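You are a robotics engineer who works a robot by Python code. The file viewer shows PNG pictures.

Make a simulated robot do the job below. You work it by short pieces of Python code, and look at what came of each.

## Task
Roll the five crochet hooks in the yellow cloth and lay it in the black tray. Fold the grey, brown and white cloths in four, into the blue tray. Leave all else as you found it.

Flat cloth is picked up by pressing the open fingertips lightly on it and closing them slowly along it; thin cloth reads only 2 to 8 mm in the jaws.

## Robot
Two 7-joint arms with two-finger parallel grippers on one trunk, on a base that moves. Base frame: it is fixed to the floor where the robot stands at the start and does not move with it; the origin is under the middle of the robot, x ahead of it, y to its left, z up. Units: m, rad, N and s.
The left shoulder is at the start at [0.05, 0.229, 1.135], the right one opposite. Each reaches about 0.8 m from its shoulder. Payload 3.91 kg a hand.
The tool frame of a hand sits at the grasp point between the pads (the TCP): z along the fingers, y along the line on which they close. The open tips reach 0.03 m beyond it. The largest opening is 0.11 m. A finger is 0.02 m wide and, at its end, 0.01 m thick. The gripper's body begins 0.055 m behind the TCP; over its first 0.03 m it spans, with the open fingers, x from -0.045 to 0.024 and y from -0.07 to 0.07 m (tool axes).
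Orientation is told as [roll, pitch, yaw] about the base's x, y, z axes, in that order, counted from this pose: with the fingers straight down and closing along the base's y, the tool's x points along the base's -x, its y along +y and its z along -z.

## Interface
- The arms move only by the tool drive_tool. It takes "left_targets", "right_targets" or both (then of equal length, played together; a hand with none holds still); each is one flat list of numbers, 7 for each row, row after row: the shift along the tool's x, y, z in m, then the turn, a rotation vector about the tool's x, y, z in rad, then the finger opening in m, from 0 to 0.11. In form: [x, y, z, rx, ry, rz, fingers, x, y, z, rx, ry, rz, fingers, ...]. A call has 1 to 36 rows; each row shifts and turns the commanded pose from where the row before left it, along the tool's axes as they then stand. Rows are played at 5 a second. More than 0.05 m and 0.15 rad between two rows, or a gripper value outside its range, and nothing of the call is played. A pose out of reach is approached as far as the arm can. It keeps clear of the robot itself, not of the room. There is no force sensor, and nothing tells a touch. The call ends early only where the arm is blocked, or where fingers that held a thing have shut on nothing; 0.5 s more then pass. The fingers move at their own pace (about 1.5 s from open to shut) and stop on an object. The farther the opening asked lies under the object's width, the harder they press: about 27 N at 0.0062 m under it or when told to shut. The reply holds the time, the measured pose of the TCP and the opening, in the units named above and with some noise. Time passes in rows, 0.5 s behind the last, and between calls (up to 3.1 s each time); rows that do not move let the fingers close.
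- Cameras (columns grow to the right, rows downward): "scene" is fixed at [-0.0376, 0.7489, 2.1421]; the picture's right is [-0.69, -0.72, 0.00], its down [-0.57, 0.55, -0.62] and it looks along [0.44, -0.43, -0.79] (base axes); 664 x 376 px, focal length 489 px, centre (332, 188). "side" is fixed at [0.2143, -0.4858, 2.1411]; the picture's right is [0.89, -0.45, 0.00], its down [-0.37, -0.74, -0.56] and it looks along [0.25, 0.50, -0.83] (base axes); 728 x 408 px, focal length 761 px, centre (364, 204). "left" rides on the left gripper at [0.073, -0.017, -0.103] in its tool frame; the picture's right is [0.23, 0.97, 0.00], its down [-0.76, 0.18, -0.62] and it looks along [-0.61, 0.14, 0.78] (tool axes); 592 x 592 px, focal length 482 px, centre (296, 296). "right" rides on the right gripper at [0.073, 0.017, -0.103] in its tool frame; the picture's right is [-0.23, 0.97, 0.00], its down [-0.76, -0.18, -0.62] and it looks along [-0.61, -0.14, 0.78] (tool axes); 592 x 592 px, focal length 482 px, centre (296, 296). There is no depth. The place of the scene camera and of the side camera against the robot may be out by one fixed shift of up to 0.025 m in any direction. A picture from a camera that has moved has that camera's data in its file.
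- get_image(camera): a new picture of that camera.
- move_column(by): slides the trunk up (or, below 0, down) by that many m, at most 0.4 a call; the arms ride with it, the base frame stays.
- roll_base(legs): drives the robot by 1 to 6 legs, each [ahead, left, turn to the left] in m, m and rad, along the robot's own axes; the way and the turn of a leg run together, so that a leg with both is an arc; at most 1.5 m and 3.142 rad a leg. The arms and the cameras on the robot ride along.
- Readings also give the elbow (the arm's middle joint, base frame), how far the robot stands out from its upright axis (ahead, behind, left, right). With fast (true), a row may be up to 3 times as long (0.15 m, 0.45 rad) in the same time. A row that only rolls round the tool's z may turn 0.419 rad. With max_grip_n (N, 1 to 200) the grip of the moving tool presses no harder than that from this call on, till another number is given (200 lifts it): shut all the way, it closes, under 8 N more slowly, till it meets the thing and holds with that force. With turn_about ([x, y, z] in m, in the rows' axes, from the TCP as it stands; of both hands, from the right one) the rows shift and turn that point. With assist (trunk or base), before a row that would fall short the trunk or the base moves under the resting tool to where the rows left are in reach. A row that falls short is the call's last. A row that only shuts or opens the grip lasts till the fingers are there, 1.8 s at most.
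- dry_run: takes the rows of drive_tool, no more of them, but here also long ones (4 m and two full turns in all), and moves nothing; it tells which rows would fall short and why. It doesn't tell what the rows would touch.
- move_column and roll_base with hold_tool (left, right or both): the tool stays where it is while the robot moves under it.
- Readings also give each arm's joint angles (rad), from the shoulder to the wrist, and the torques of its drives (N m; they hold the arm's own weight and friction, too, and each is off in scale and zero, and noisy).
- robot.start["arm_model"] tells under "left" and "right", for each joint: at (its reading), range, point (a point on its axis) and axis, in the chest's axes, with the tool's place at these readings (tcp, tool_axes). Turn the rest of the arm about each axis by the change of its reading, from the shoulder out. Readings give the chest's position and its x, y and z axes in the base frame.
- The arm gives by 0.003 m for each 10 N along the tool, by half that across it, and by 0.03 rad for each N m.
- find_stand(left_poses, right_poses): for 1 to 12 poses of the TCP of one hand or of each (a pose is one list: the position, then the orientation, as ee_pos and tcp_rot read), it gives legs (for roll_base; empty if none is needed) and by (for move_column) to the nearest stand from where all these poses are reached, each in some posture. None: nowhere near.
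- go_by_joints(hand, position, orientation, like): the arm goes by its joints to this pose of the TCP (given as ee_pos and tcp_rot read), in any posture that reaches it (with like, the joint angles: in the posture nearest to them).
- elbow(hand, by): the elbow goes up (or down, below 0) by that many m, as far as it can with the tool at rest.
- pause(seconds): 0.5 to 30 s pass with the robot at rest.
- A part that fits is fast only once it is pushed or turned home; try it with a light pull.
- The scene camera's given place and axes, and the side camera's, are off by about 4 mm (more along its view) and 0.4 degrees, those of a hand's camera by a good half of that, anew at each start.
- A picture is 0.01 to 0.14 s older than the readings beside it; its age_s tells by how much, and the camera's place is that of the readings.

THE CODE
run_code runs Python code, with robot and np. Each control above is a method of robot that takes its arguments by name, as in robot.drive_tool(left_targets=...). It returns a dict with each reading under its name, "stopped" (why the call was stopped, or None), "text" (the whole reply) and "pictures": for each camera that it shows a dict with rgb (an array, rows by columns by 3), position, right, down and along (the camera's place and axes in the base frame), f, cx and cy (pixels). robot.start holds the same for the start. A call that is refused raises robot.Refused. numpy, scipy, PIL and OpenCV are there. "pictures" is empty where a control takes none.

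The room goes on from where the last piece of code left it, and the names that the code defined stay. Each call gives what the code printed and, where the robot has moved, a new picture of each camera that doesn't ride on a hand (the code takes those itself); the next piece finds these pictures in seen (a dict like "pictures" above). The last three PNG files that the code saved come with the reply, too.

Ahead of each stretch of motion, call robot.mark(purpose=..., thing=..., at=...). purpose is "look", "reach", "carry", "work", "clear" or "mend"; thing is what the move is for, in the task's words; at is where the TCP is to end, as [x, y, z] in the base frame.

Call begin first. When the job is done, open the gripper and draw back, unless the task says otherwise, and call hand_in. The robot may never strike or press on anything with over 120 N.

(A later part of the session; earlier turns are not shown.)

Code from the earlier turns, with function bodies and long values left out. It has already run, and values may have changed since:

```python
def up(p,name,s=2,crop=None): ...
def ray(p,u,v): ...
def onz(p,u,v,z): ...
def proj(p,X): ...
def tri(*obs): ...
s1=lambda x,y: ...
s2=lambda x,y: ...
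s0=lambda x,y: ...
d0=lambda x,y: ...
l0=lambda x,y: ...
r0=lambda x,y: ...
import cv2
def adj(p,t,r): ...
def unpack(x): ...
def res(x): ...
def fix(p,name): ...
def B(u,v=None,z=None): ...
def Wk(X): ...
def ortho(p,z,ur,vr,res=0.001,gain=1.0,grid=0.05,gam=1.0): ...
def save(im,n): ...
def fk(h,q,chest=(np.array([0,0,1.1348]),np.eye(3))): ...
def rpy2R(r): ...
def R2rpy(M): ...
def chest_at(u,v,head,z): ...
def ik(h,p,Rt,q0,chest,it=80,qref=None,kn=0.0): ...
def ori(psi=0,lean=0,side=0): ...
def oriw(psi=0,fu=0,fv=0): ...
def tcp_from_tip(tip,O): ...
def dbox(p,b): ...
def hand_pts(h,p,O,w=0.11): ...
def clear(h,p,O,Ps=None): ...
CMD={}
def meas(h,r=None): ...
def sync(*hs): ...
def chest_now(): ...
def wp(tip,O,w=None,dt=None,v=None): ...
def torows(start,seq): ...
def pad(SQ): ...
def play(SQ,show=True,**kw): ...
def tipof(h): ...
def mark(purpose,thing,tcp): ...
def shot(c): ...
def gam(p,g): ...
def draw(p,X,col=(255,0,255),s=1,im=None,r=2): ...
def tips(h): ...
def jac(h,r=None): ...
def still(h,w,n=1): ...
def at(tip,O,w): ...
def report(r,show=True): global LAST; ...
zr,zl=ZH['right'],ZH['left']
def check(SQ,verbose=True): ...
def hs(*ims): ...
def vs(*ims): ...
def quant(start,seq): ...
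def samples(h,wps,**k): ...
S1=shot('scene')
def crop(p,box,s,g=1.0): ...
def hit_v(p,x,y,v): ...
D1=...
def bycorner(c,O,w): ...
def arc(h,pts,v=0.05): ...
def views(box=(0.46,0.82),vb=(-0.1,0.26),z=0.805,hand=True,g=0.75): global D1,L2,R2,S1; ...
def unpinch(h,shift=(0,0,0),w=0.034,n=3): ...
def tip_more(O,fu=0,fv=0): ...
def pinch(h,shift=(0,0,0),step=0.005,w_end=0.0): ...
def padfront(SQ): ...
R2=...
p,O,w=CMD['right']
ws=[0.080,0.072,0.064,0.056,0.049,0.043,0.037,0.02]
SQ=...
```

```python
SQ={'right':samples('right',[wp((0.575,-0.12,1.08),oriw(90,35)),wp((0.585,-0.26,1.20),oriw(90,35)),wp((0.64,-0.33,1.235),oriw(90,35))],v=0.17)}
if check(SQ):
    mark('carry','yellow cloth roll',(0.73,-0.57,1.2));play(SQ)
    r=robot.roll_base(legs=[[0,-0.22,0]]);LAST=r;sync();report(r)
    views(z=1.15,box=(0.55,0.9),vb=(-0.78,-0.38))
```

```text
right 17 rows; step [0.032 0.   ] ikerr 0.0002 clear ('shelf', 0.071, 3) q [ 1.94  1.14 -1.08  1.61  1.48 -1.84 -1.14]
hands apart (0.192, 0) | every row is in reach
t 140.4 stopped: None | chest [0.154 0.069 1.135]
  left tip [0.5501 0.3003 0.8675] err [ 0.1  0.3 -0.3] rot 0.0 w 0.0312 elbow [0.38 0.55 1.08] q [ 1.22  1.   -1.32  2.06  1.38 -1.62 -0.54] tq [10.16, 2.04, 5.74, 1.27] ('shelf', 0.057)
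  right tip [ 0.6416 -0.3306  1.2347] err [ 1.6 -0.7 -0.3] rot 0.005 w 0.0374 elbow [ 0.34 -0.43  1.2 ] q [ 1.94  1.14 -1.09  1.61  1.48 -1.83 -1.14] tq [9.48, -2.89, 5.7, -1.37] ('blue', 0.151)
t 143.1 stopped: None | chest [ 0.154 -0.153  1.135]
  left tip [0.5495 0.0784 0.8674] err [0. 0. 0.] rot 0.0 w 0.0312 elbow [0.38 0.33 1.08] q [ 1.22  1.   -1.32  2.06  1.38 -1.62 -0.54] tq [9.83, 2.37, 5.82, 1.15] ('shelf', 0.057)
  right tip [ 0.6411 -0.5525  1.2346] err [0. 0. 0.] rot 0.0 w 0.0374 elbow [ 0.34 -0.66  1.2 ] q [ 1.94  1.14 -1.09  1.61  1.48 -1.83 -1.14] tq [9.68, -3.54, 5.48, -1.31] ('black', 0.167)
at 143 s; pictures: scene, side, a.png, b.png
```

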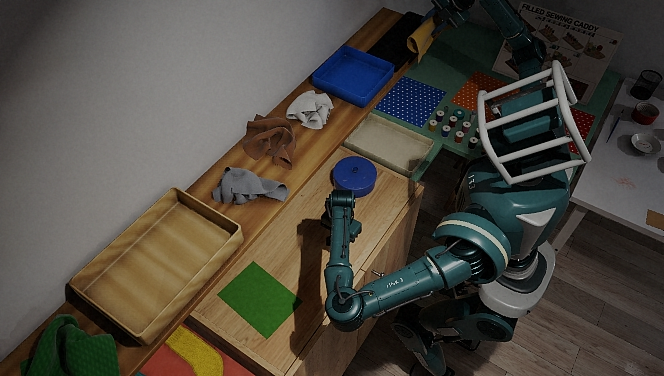

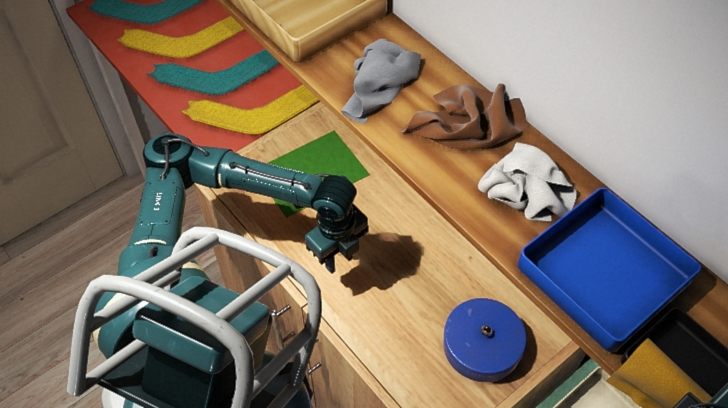

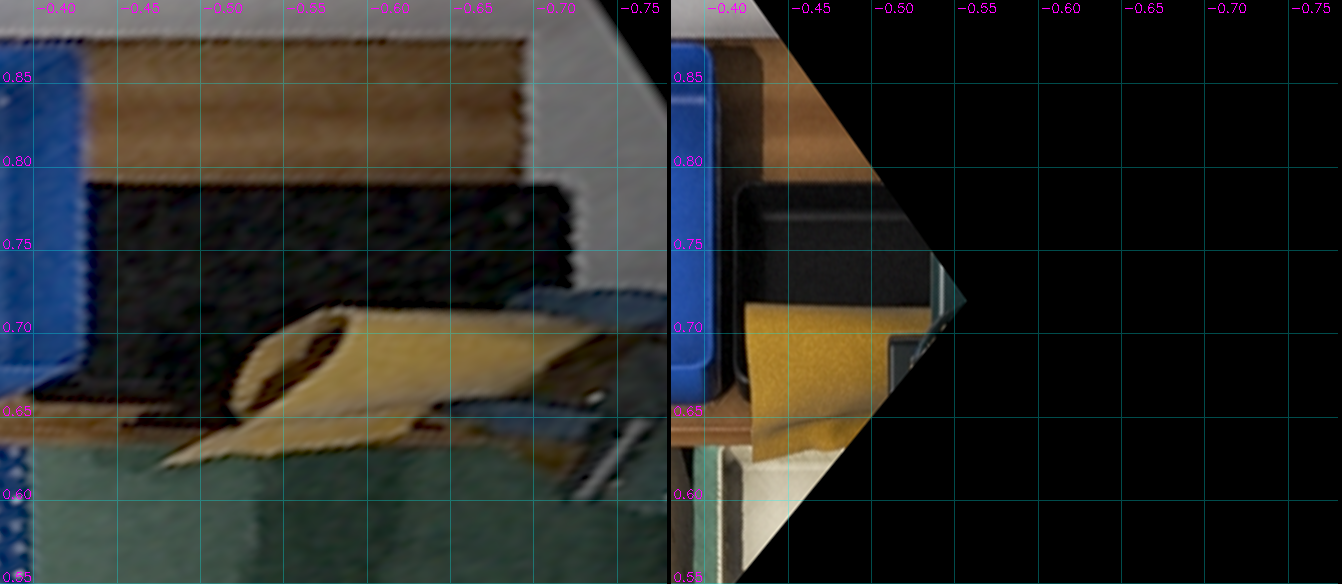

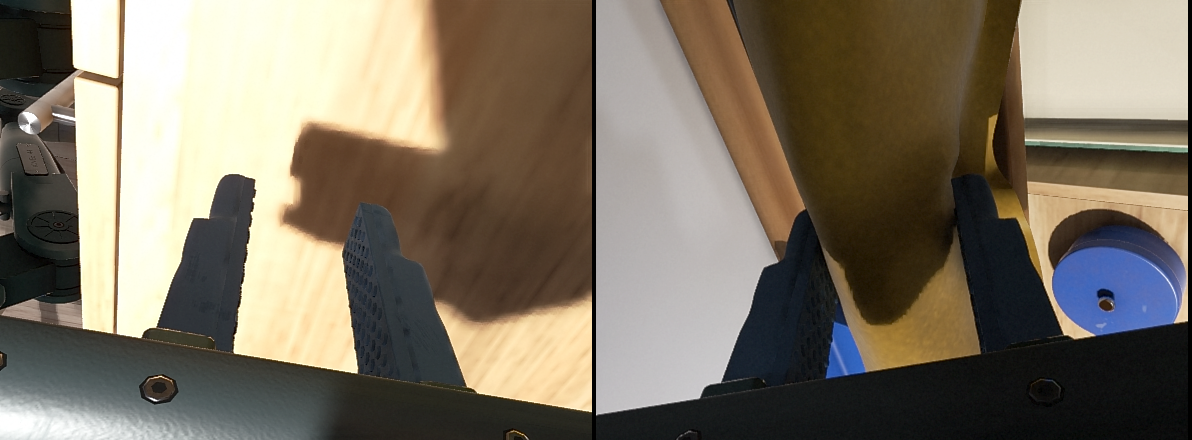

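```python
def tri_o(z,*obs):
    X,e=tri(*[(p,*proj(p,B(u,v,z))) for p,u,v in obs]);return Wk(X).round(4),e
print('tail corner',tri_o(1.15,(S1,0.620,-0.476),(D1,0.623,-0.428)))
print('far top',tri_o(1.15,(S1,0.713,-0.575),(D1,0.717,-0.424)))
for v in(-0.427,):
    for n_,(u_,v_) in dict(nearfold=(0.652,-0.522),bottom=(0.685,-0.53),top=(0.695,-0.588)).items():
        print(n_,hit_v(S1,*proj(S1,B(u_,v_,1.15)),v))
save(hs(crop(S1,(385,0,465,80),10,0.55),crop(D1,(590,300,728,408),6,0.7)),'a.png')
```

```text
tail corner (array([ 0.6031, -0.4313,  1.1868]), [0.0009, 0.0009])
far top (array([ 0.6521, -0.4339,  1.2566]), [0.0006, 0.0006])
nearfold [ 0.613 -0.427  1.225]
bottom [ 0.641 -0.427  1.23 ]
top [ 0.628 -0.427  1.27 ]
at 143 s; pictures: a.png
```

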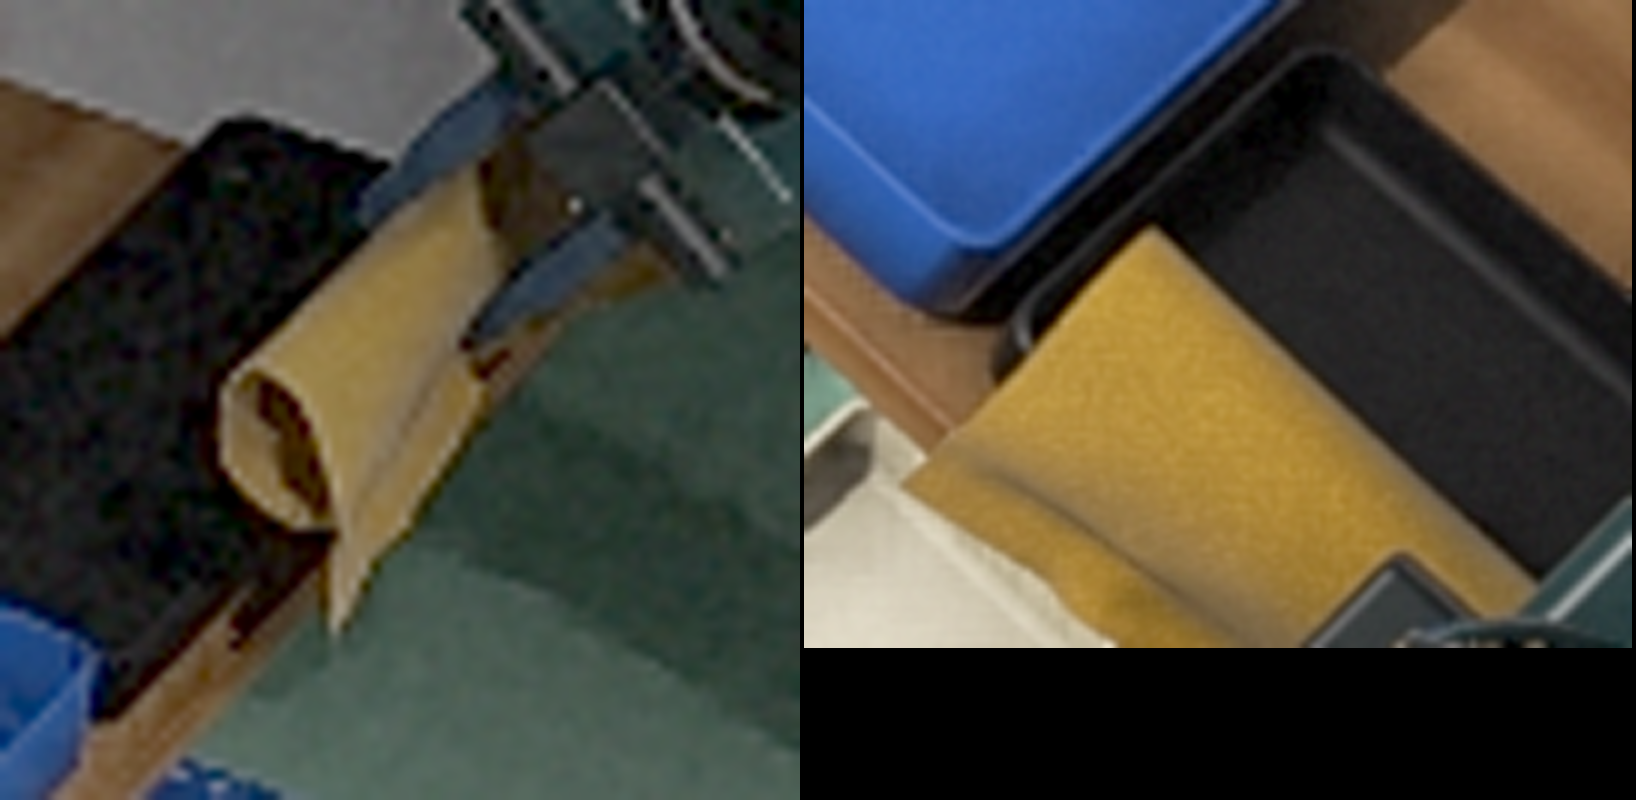

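```python
ZB=1.133
def byN(u,dz,th,v=-0.573): t=np.radians(th);return (u+0.029*np.cos(t),v,ZB+dz+0.029*np.sin(t))
SQ={'right':samples('right',[wp(byN(0.72,0.085,45),oriw(90,45),v=0.12),wp(byN(0.772,0.05,50),oriw(90,50),v=0.08),wp(byN(0.762,0.03,50),oriw(90,50),v=0.04),wp(byN(0.735,0.013,50),oriw(90,50),v=0.04),wp(byN(0.715,0.006,45),oriw(90,45),v=0.04)])}
if check(SQ):
    mark('carry','yellow cloth roll',SQ['right'][-1][0]);play(SQ)
    S1=shot('scene');D1=shot('side');R2=shot('right')
    save(hs(crop(S1,(365,0,465,80),8,0.55),crop(D1,(590,290,728,408),5.4,0.7)),'a.png');save(gam(R2,.6)['rgb'],'b.png')
```

```text
right 19 rows; step [0.024 0.042] ikerr 0.0002 clear ('black', 0.027, 13) q [ 1.69  1.17 -1.15  1.57  1.33 -1.38 -1.2 ]
hands apart (0.563, 0) | every row is in reach
t 147.6 stopped: None | chest [ 0.154 -0.153  1.135]
  left tip [0.5494 0.0782 0.8675] err [-0.  -0.2  0.1] rot 0.0 w 0.0312 elbow [0.38 0.33 1.08] q [ 1.22  1.   -1.31  2.06  1.38 -1.62 -0.54] tq [10.0, 1.74, 5.57, 1.23] ('shelf', 0.057)
  right tip [ 0.7356 -0.5736  1.1594] err [ 0.2 -0.6 -0. ] rot 0.004 w 0.0374 elbow [ 0.34 -0.66  1.16] q [ 1.69  1.17 -1.13  1.57  1.32 -1.39 -1.21] tq [11.36, -1.76, 6.83, -0.87] ('black', 0.044)
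at 148 s; pictures: scene, side, a.png, b.png
```

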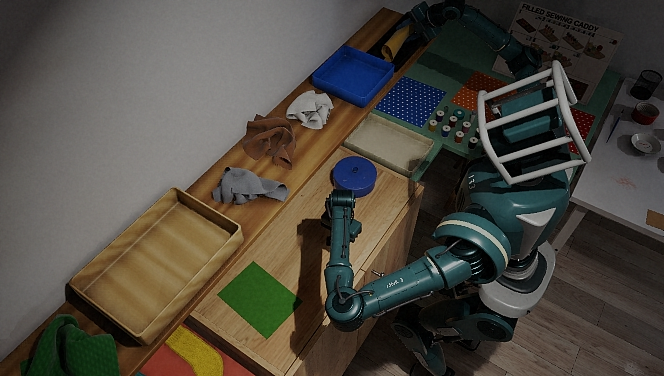

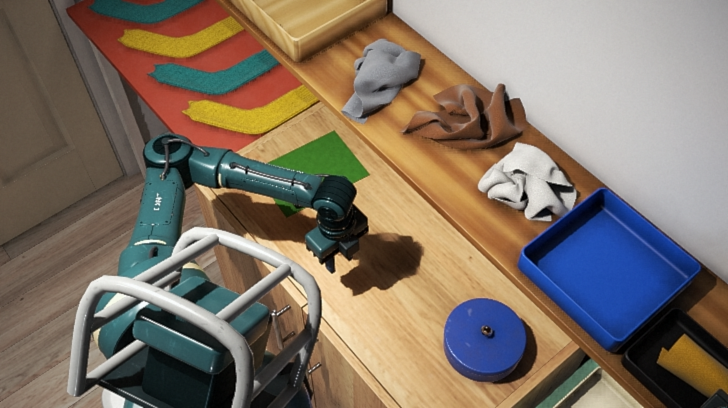

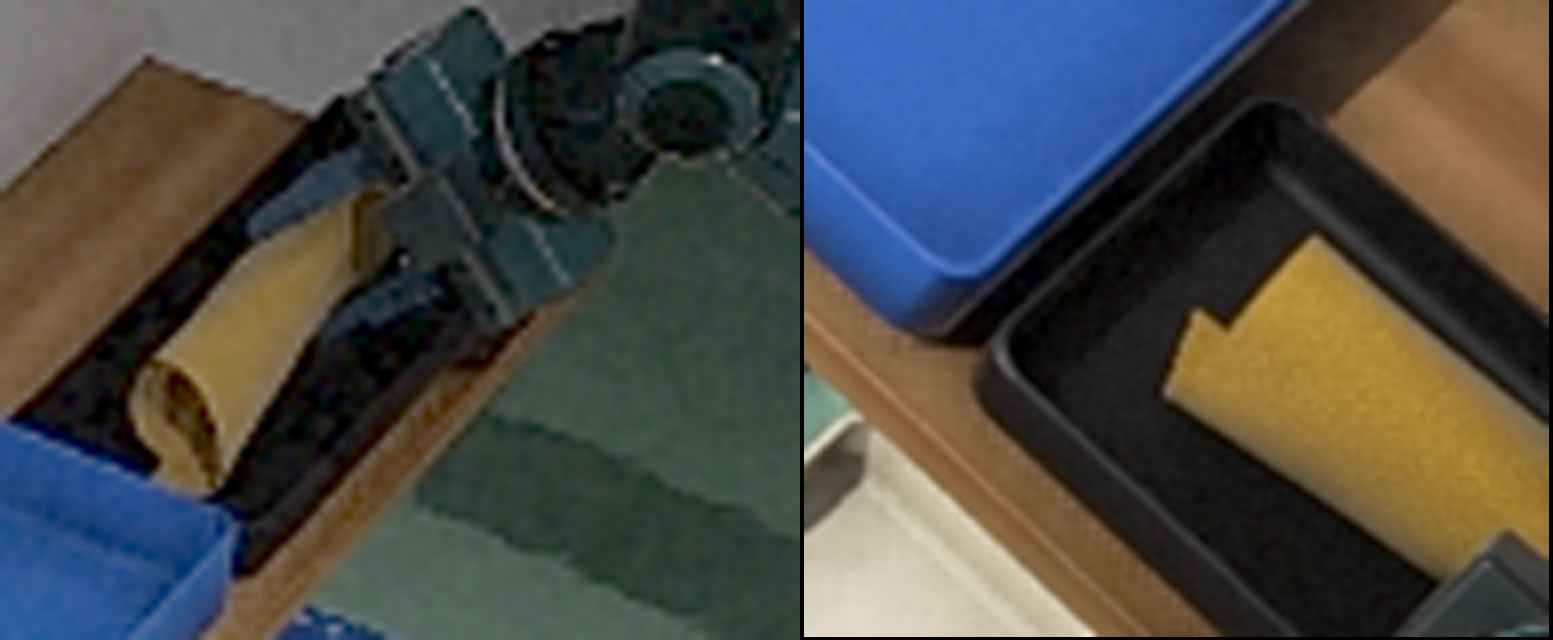

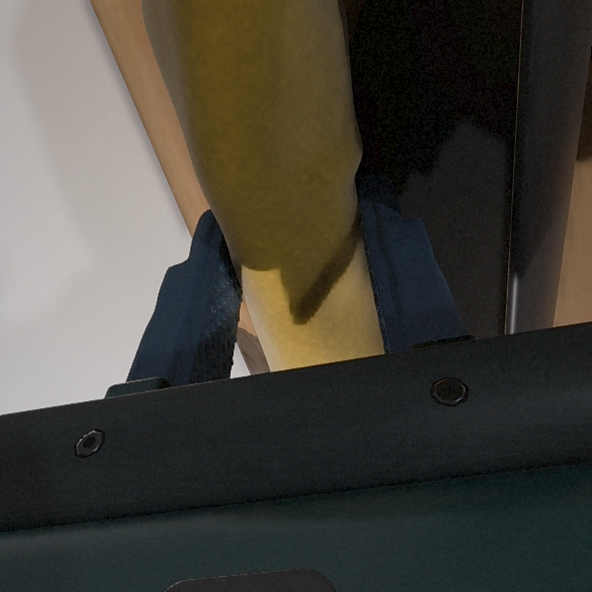

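```python
SQ={'right':samples('right',[wp(byN(0.708,0.003,35),oriw(90,35)),wp(byN(0.706,0.003,14),oriw(90,14))],om=0.45)}
if check(SQ):
    mark('carry','yellow cloth roll',SQ['right'][-1][0]);play(SQ)
    S1=shot('scene');D1=shot('side');R2=shot('right')
    save(hs(crop(S1,(365,0,465,80),8,0.55),crop(D1,(590,290,728,408),5.4,0.7)),'a.png');save(gam(R2,.6)['rgb'],'b.png')
```

```text
right 9 rows; step [0.003 0.077] ikerr 0.0001 clear ('black', 0.045, 0) q [ 1.85  0.8  -1.24  0.95  1.38 -1.87 -1.44]
hands apart (0.567, 0) | every row is in reach
t 150.1 stopped: None | chest [ 0.153 -0.153  1.135]
  left tip [0.5493 0.0782 0.8675] err [-0.1 -0.2  0.1] rot 0.0 w 0.0312 elbow [0.38 0.33 1.08] q [ 1.22  1.   -1.31  2.06  1.38 -1.62 -0.54] tq [9.78, 2.06, 5.88, 1.12] ('shelf', 0.057)
  right tip [ 0.734  -0.573   1.1443] err [-0.2 -0.   1.3] rot 0.005 w 0.0374 elbow [ 0.42 -0.59  1.2 ] q [ 1.84  0.79 -1.22  0.95  1.37 -1.88 -1.44] tq [13.02, -2.45, 4.35, -0.25] ('black', 0.061)
at 151 s; pictures: scene, side, a.png, b.png
```

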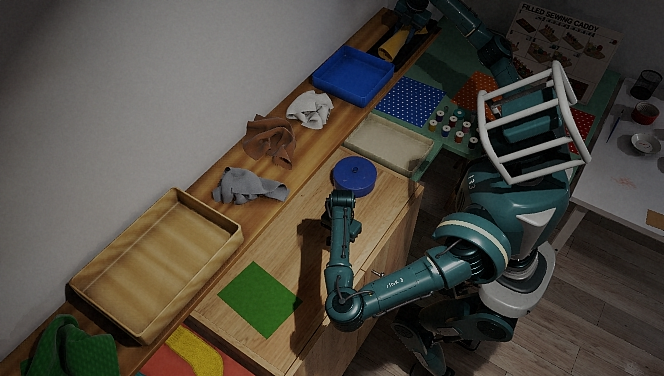

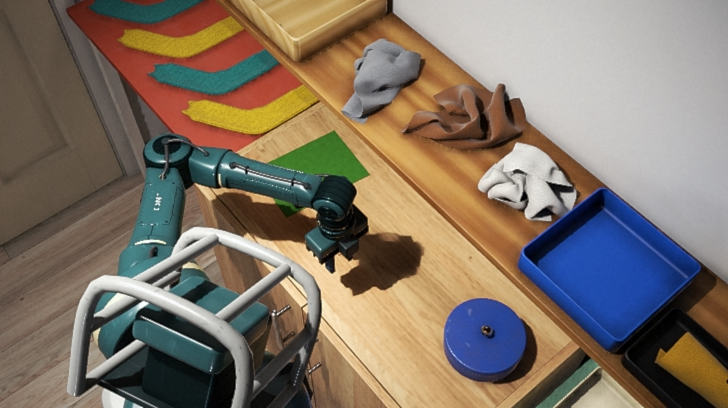

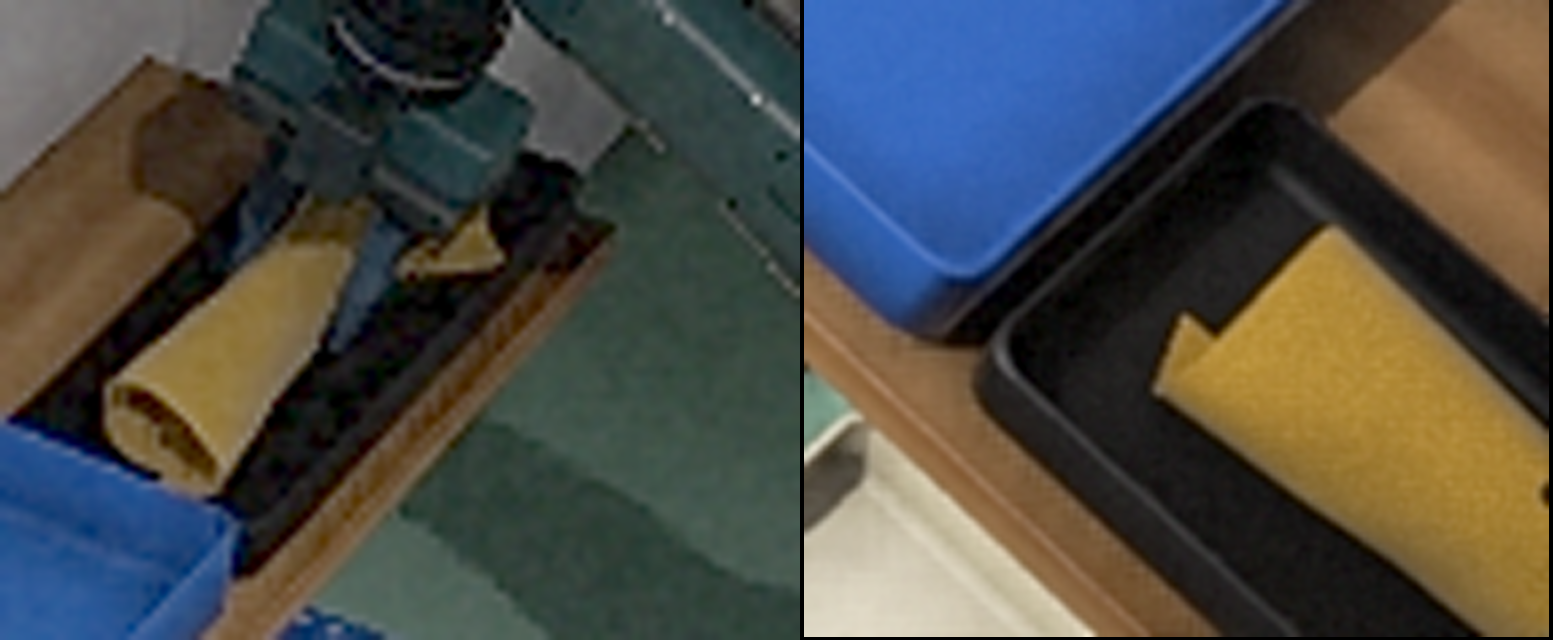

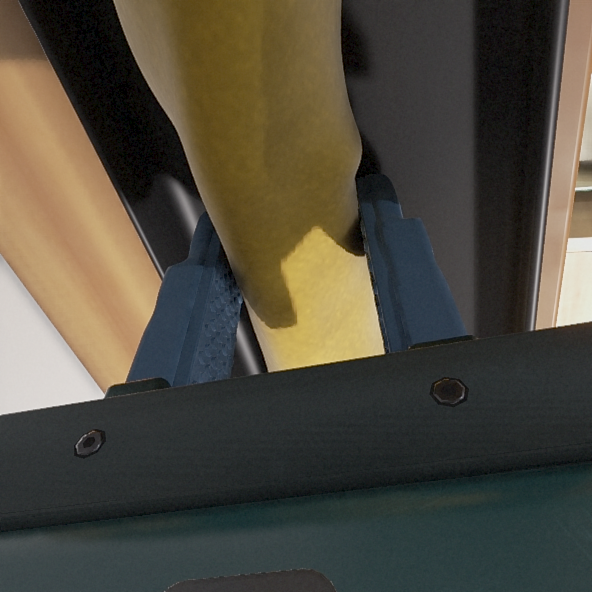

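```python
for x,y in[(400,270),(500,262),(487,210),(440,250)]:
    print((x,y),[Wk(onz(S1,365+x/8,y/8,z)).round(3) for z in(1.13,1.145)])
acc=np.mean([shot('scene')['rgb'].astype(float) for _ in range(6)],0);Sa=dict(S1);Sa['rgb']=acc.astype(np.uint8)
save(hs(crop(Sa,(395,5,450,50),16,0.5),ortho(Sa,1.135,(0.62,0.85),(-0.78,-0.40),0.0005,gam=0.55)),'a.png')
```

```text
(400, 270) [array([ 0.717, -0.641,  1.13 ]), array([ 0.708, -0.621,  1.145])]
(500, 262) [array([ 0.683, -0.671,  1.13 ]), array([ 0.675, -0.65 ,  1.145])]
(487, 210) [array([ 0.706, -0.702,  1.13 ]), array([ 0.697, -0.681,  1.145])]
(440, 250) [array([ 0.709, -0.664,  1.13 ]), array([ 0.701, -0.643,  1.145])]
at 151 s; pictures: a.png
```

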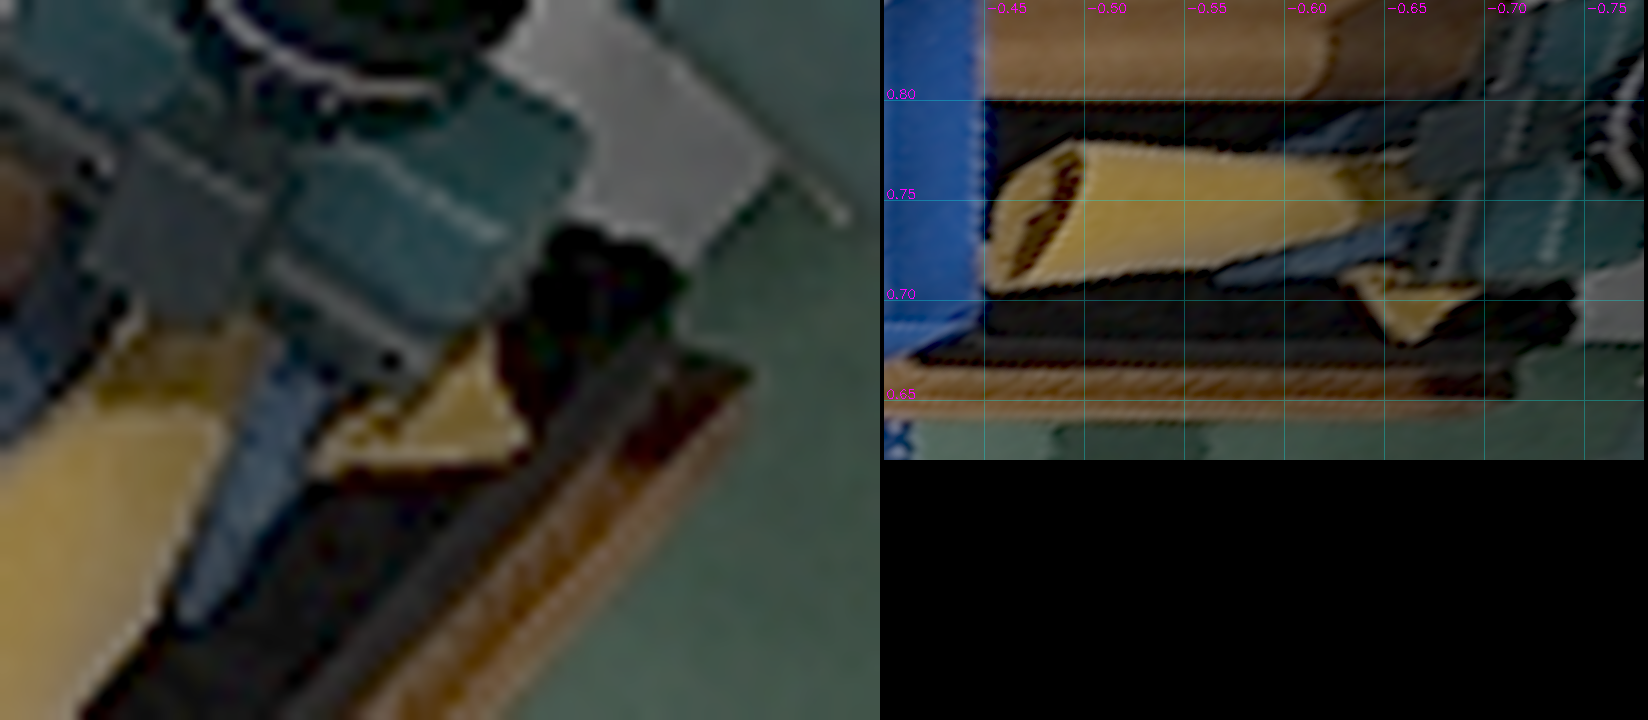

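```python
SQ={'right':samples('right',[wp(byN(0.71,0.02,25),oriw(90,25)),wp(byN(0.735,0.06,40),oriw(90,40)),wp(byN(0.822,0.065,50),oriw(90,50),v=0.1),wp(byN(0.822,0.029,50),oriw(90,50),v=0.06)],om=0.5)}
if check(SQ):
    mark('mend','yellow cloth roll',SQ['right'][-1][0]);play(SQ)
    S1=shot('scene');D1=shot('side');R2=shot('right')
    save(hs(crop(S1,(365,0,465,80),8,0.55),crop(D1,(590,290,728,408),5.4,0.7)),'a.png');save(gam(R2,.6)['rgb'],'b.png')
```

```text
right 14 rows; step [0.019 0.096] ikerr 0.0001 clear ('black', 0.033, 13) q [ 1.72  0.86 -1.13  1.1   1.23 -1.25 -1.39]
hands apart (0.576, 2) | every row is in reach
t 153.7 stopped: None | chest [ 0.154 -0.153  1.135]
  left tip [0.5495 0.0782 0.8675] err [ 0.1 -0.2  0.1] rot 0.0 w 0.0312 elbow [0.38 0.33 1.08] q [ 1.22  1.   -1.32  2.06  1.38 -1.62 -0.54] tq [9.77, 1.94, 5.8, 1.08] ('shelf', 0.057)
  right tip [ 0.8404 -0.5736  1.1844] err [-0.2 -0.6  0.2] rot 0.002 w 0.0373 elbow [ 0.41 -0.61  1.18] q [ 1.73  0.87 -1.16  1.1   1.24 -1.24 -1.38] tq [14.08, -1.7, 6.35, 0.05] ('black', 0.034)
at 154 s; pictures: scene, side, a.png, b.png
```

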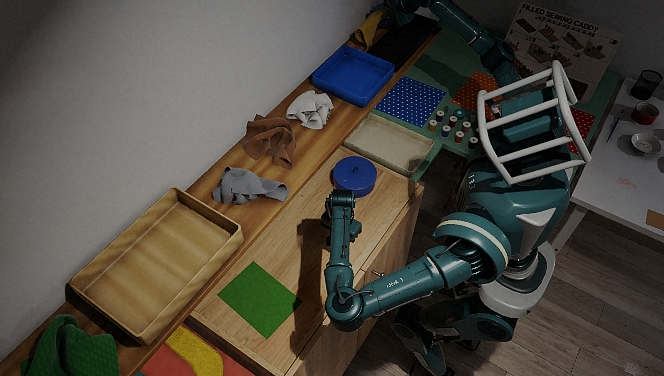

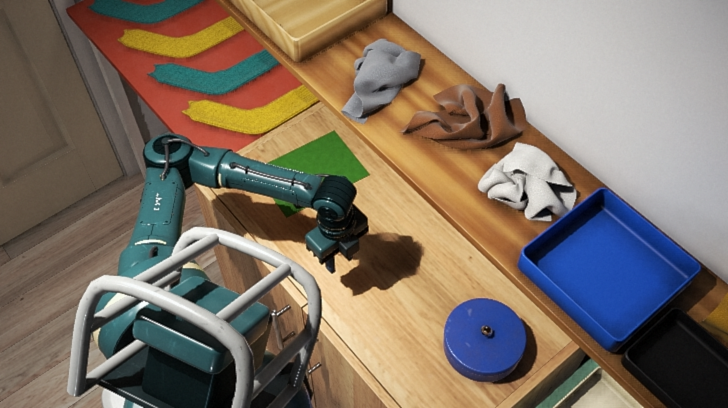

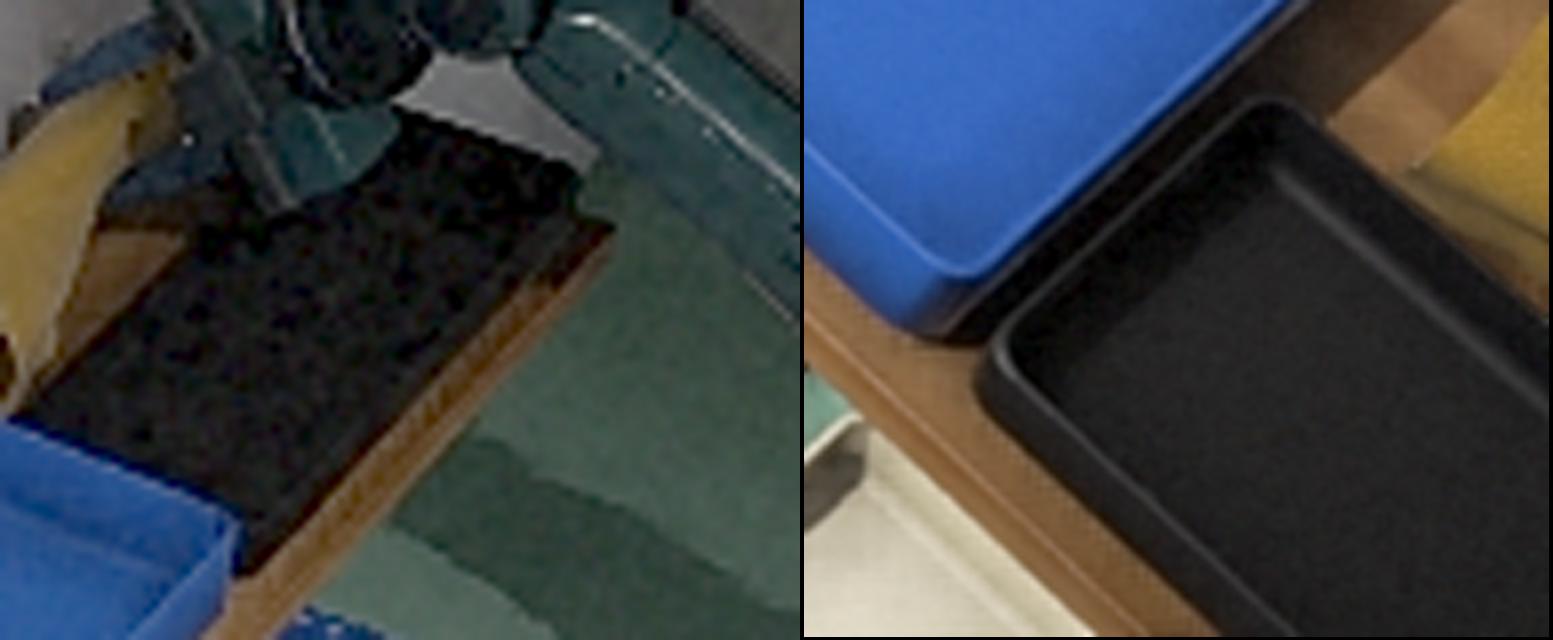

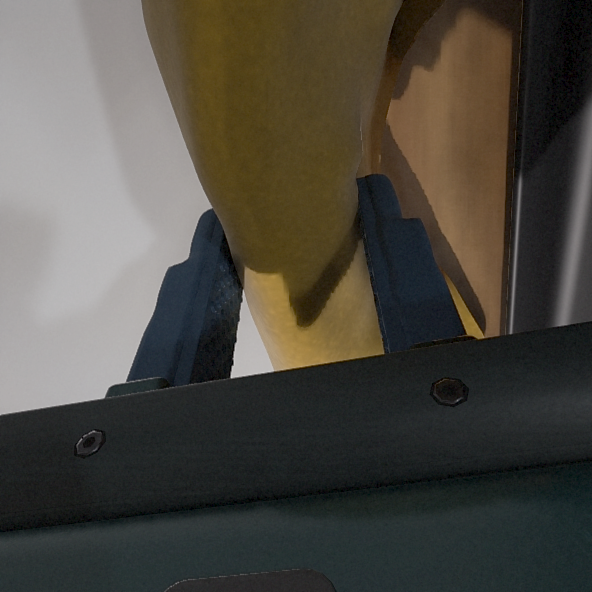

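```python
SQ={'right':samples('right',[wp(byN(0.772,0.030,50),oriw(90,50),v=0.05),wp(byN(0.745,0.009,50),oriw(90,50),v=0.05),wp(byN(0.714,0.005,42),oriw(90,42),v=0.05),wp(byN(0.707,0.004,14),oriw(90,14))],om=0.45)}
if check(SQ):
    mark('carry','yellow cloth roll',SQ['right'][-1][0]);play(SQ)
    S1=shot('scene');D1=shot('side');R2=shot('right')
    save(hs(crop(S1,(365,0,465,80),8,0.55),crop(D1,(590,290,728,408),5.4,0.7)),'a.png');save(gam(R2,.6)['rgb'],'b.png')
```

```text
right 19 rows; step [0.01  0.087] ikerr 0.0002 clear ('black', 0.019, 8) q [ 1.85  0.79 -1.25  0.95  1.38 -1.87 -1.44]
hands apart (0.568, 11) | every row is in reach
t 157.9 stopped: None | chest [ 0.153 -0.153  1.134]
  left tip [0.5493 0.0783 0.8674] err [-0.1 -0.1  0. ] rot 0.0 w 0.0312 elbow [0.38 0.33 1.08] q [ 1.22  1.   -1.31  2.06  1.39 -1.62 -0.54] tq [9.79, 2.1, 5.77, 1.12] ('shelf', 0.057)
  right tip [ 0.7348 -0.5732  1.1449] err [-0.4 -0.1  0.9] rot 0.004 w 0.0373 elbow [ 0.42 -0.59  1.21] q [ 1.86  0.79 -1.26  0.94  1.39 -1.87 -1.44] tq [12.5, -1.93, 4.81, -0.44] ('black', 0.061)
at 158 s; pictures: scene, side, a.png, b.png
```

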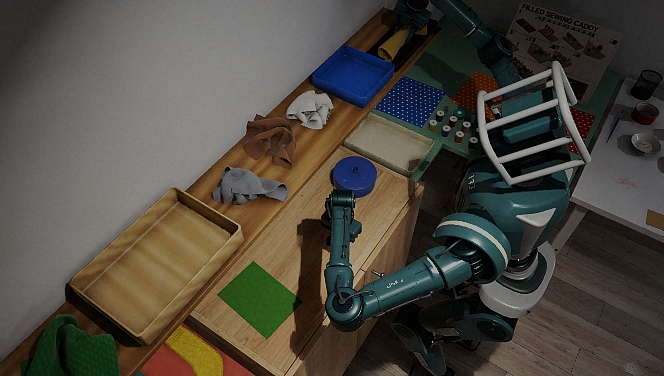

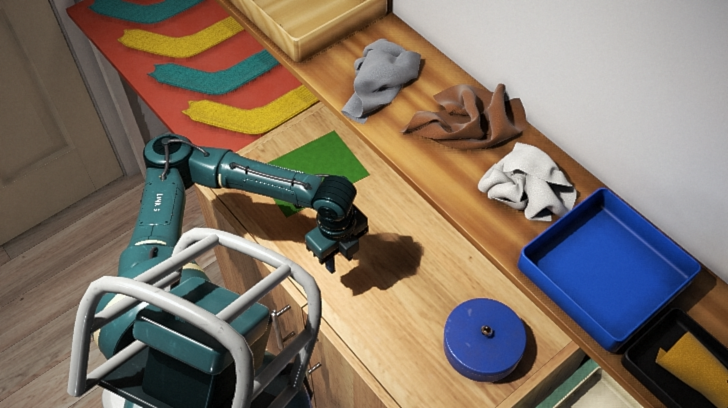

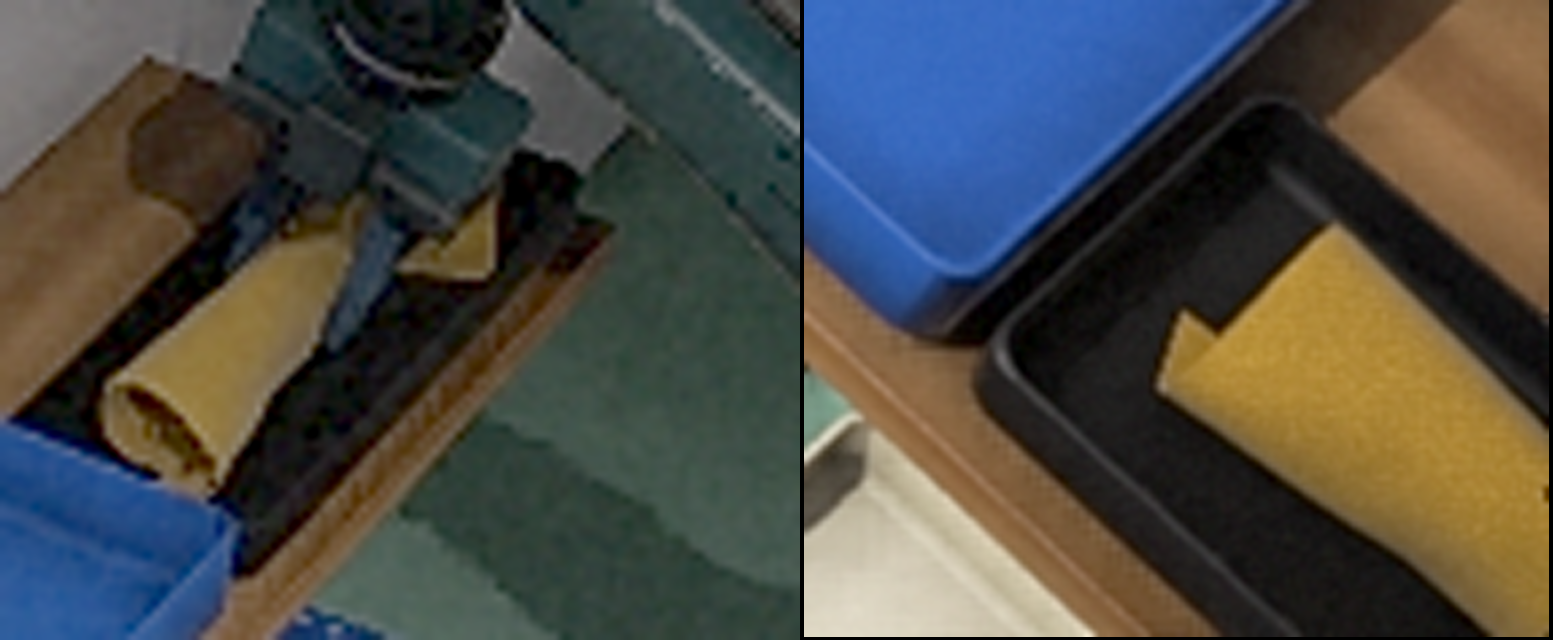

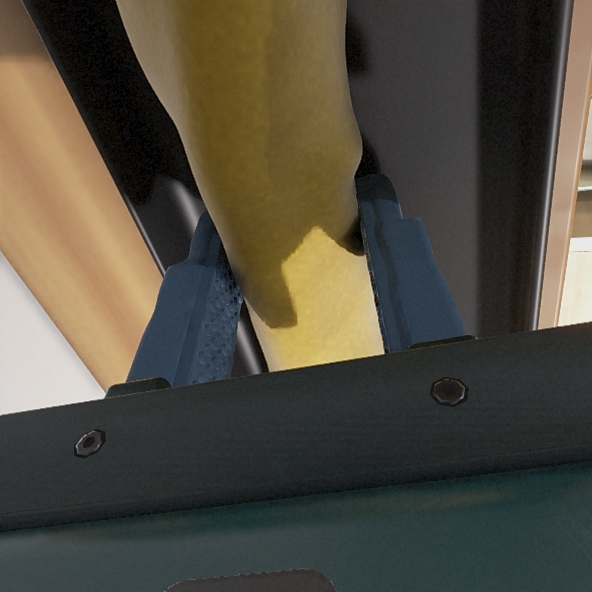

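```python
t=tipof('right')
SQ={'right':still('right',0.046,1)+still('right',0.058,1)}
SQ['right']+=samples('right',[wp(t+[-0.012,0,0.06],oriw(90,18),0.058,v=0.08),wp((0.60,-0.55,1.24),oriw(60,32),0.058,v=0.15),wp((0.53,-0.46,1.20),oriw(25,32),0.058,v=0.15)],start=SQ['right'][-1])
if check(SQ):
    mark('clear','yellow cloth roll',SQ['right'][-1][0]);play(SQ,max_grip_n=200)
    S1=shot('scene');D1=shot('side');R2=shot('right')
    acc=np.mean([shot('scene')['rgb'].astype(float) for _ in range(4)],0);Sa=dict(S1);Sa['rgb']=acc.astype(np.uint8)
    save(hs(crop(Sa,(365,0,465,80),8,0.55),crop(D1,(590,290,728,408),5.4,0.7)),'a.png');save(hs(gam(R2,.6)['rgb'],ortho(Sa,1.135,(0.62,0.85),(-0.78,-0.40),0.0005,gam=0.55)),'b.png')
```

```text
right 18 rows; step [0.028 0.119] ikerr 0.0001 clear ('black', 0.061, 0) q [ 1.97  1.21 -1.02  2.1   1.73 -1.94  0.47]
hands apart (0.447, 17) | every row is in reach
t 162.4 stopped: None | chest [ 0.154 -0.153  1.135]
  left tip [0.5494 0.0782 0.8673] err [-0.  -0.2 -0.1] rot 0.0 w 0.0312 elbow [0.38 0.33 1.08] q [ 1.22  1.   -1.31  2.06  1.38 -1.62 -0.54] tq [10.42, 2.05, 6.0, 1.22] ('shelf', 0.057)
  right tip [ 0.5297 -0.4599  1.1991] err [-0.4  0.1 -0.9] rot 0.004 w 0.0584 elbow [ 0.3  -0.67  1.2 ] q [ 2.05  1.23 -1.12  2.11  1.74 -1.91  0.46] tq [6.4, -3.79, 4.51, -3.41] ('blue', 0.192)
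at 162 s; pictures: scene, side, a.png, b.png
```

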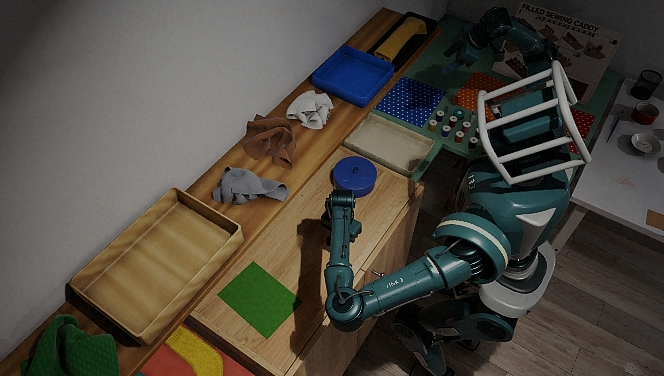

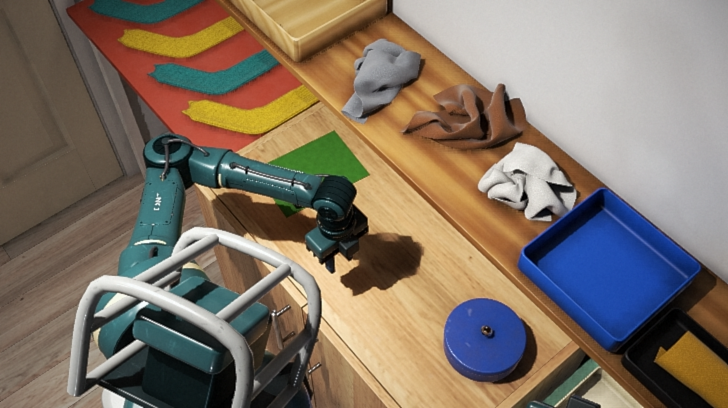

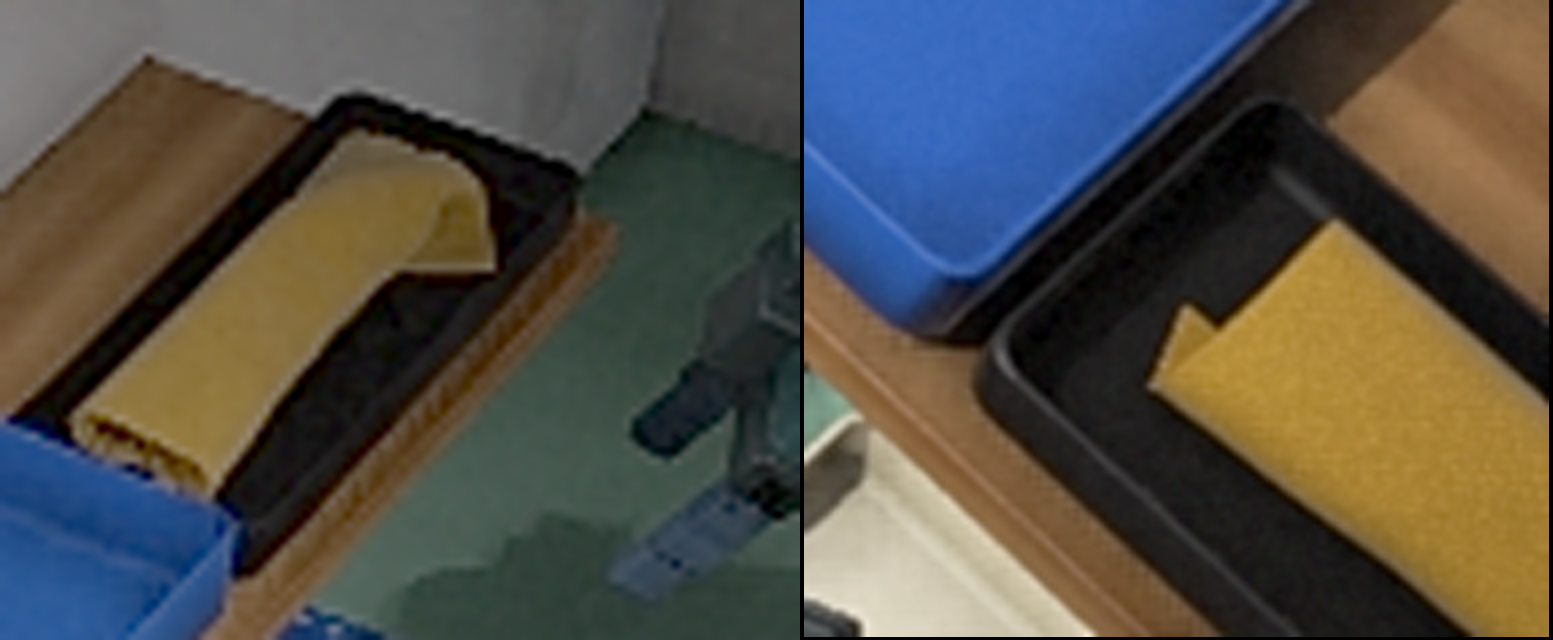

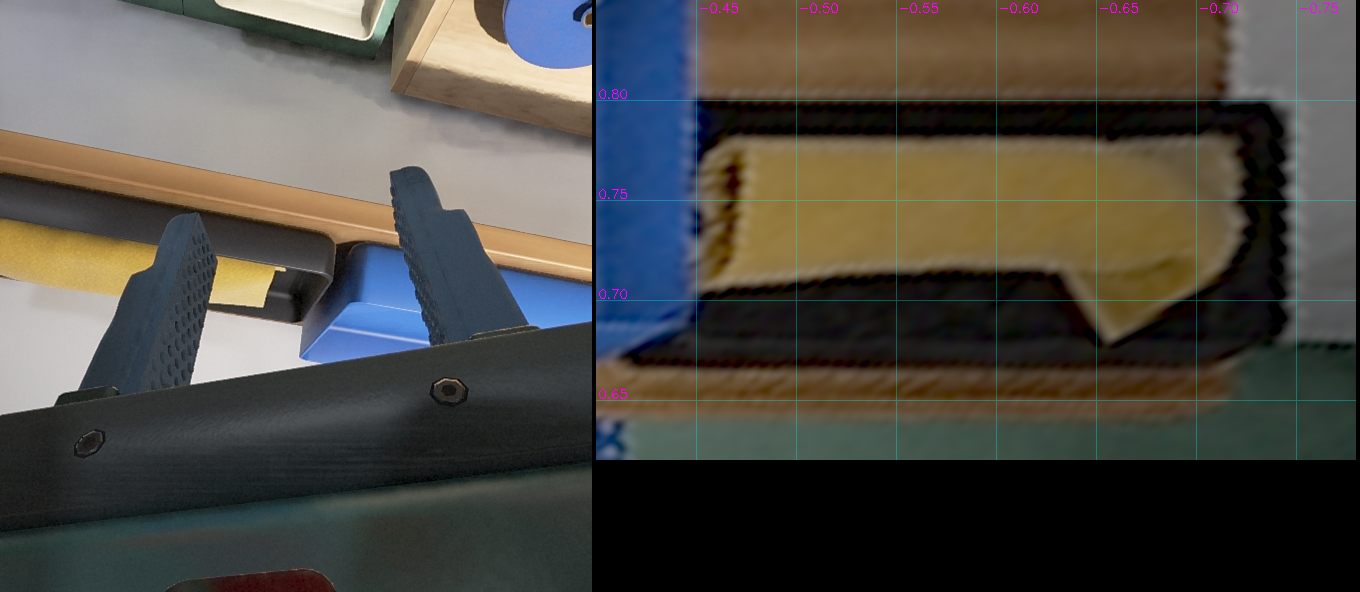

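```python
def avg(c,n=5):
    ps=[shot(c) for _ in range(n)];q=dict(ps[0]);q['rgb']=np.mean([p['rgb'].astype(float) for p in ps],0).round().astype(np.uint8);return q
def zoom(p,box,s,g=1.0,ticks=10,stretch=False):
    im=p['rgb'][box[1]:box[3],box[0]:box[2]].astype(np.float32)/255
    if stretch: lo,hi=np.percentile(im,0.5),np.percentile(im,99.7);im=np.clip((im-lo)/(hi-lo),0,1)
    im=np.ascontiguousarray((255*np.clip(cv2.resize(im**g,None,fx=s,fy=s,interpolation=cv2.INTER_LANCZOS4),0,1)).astype(np.uint8))
    for x in range(int(np.ceil(box[0]/ticks))*ticks,box[2],ticks):
        X=int((x-box[0])*s);cv2.line(im,(X,0),(X,8),(0,255,255),1);cv2.putText(im,str(x),(X+2,20),0,0.4,(0,255,255),1)
    for y in range(int(np.ceil(box[1]/ticks))*ticks,box[3],ticks):
        Y=int((y-box[1])*s);cv2.line(im,(0,Y),(8,Y),(0,255,255),1);cv2.putText(im,str(y),(10,Y+4),0,0.4,(0,255,255),1)
    return im
Sa,Da=avg('scene'),avg('side')
save(hs(zoom(Da,(335,30,435,130),8,0.9),zoom(Sa,(205,155,295,215),10,0.8,stretch=True)),'a.png')
save(hs(zoom(Da,(395,75,535,160),7,0.7),zoom(Sa,(235,105,305,175),10,0.7,stretch=True)),'b.png')
save(hs(zoom(Da,(470,135,585,230),8,1.5),zoom(Sa,(280,82,340,136),13,1.2,stretch=True)),'c.png')
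```

```text
at 162 s; pictures: a.png, b.png, c.png
```

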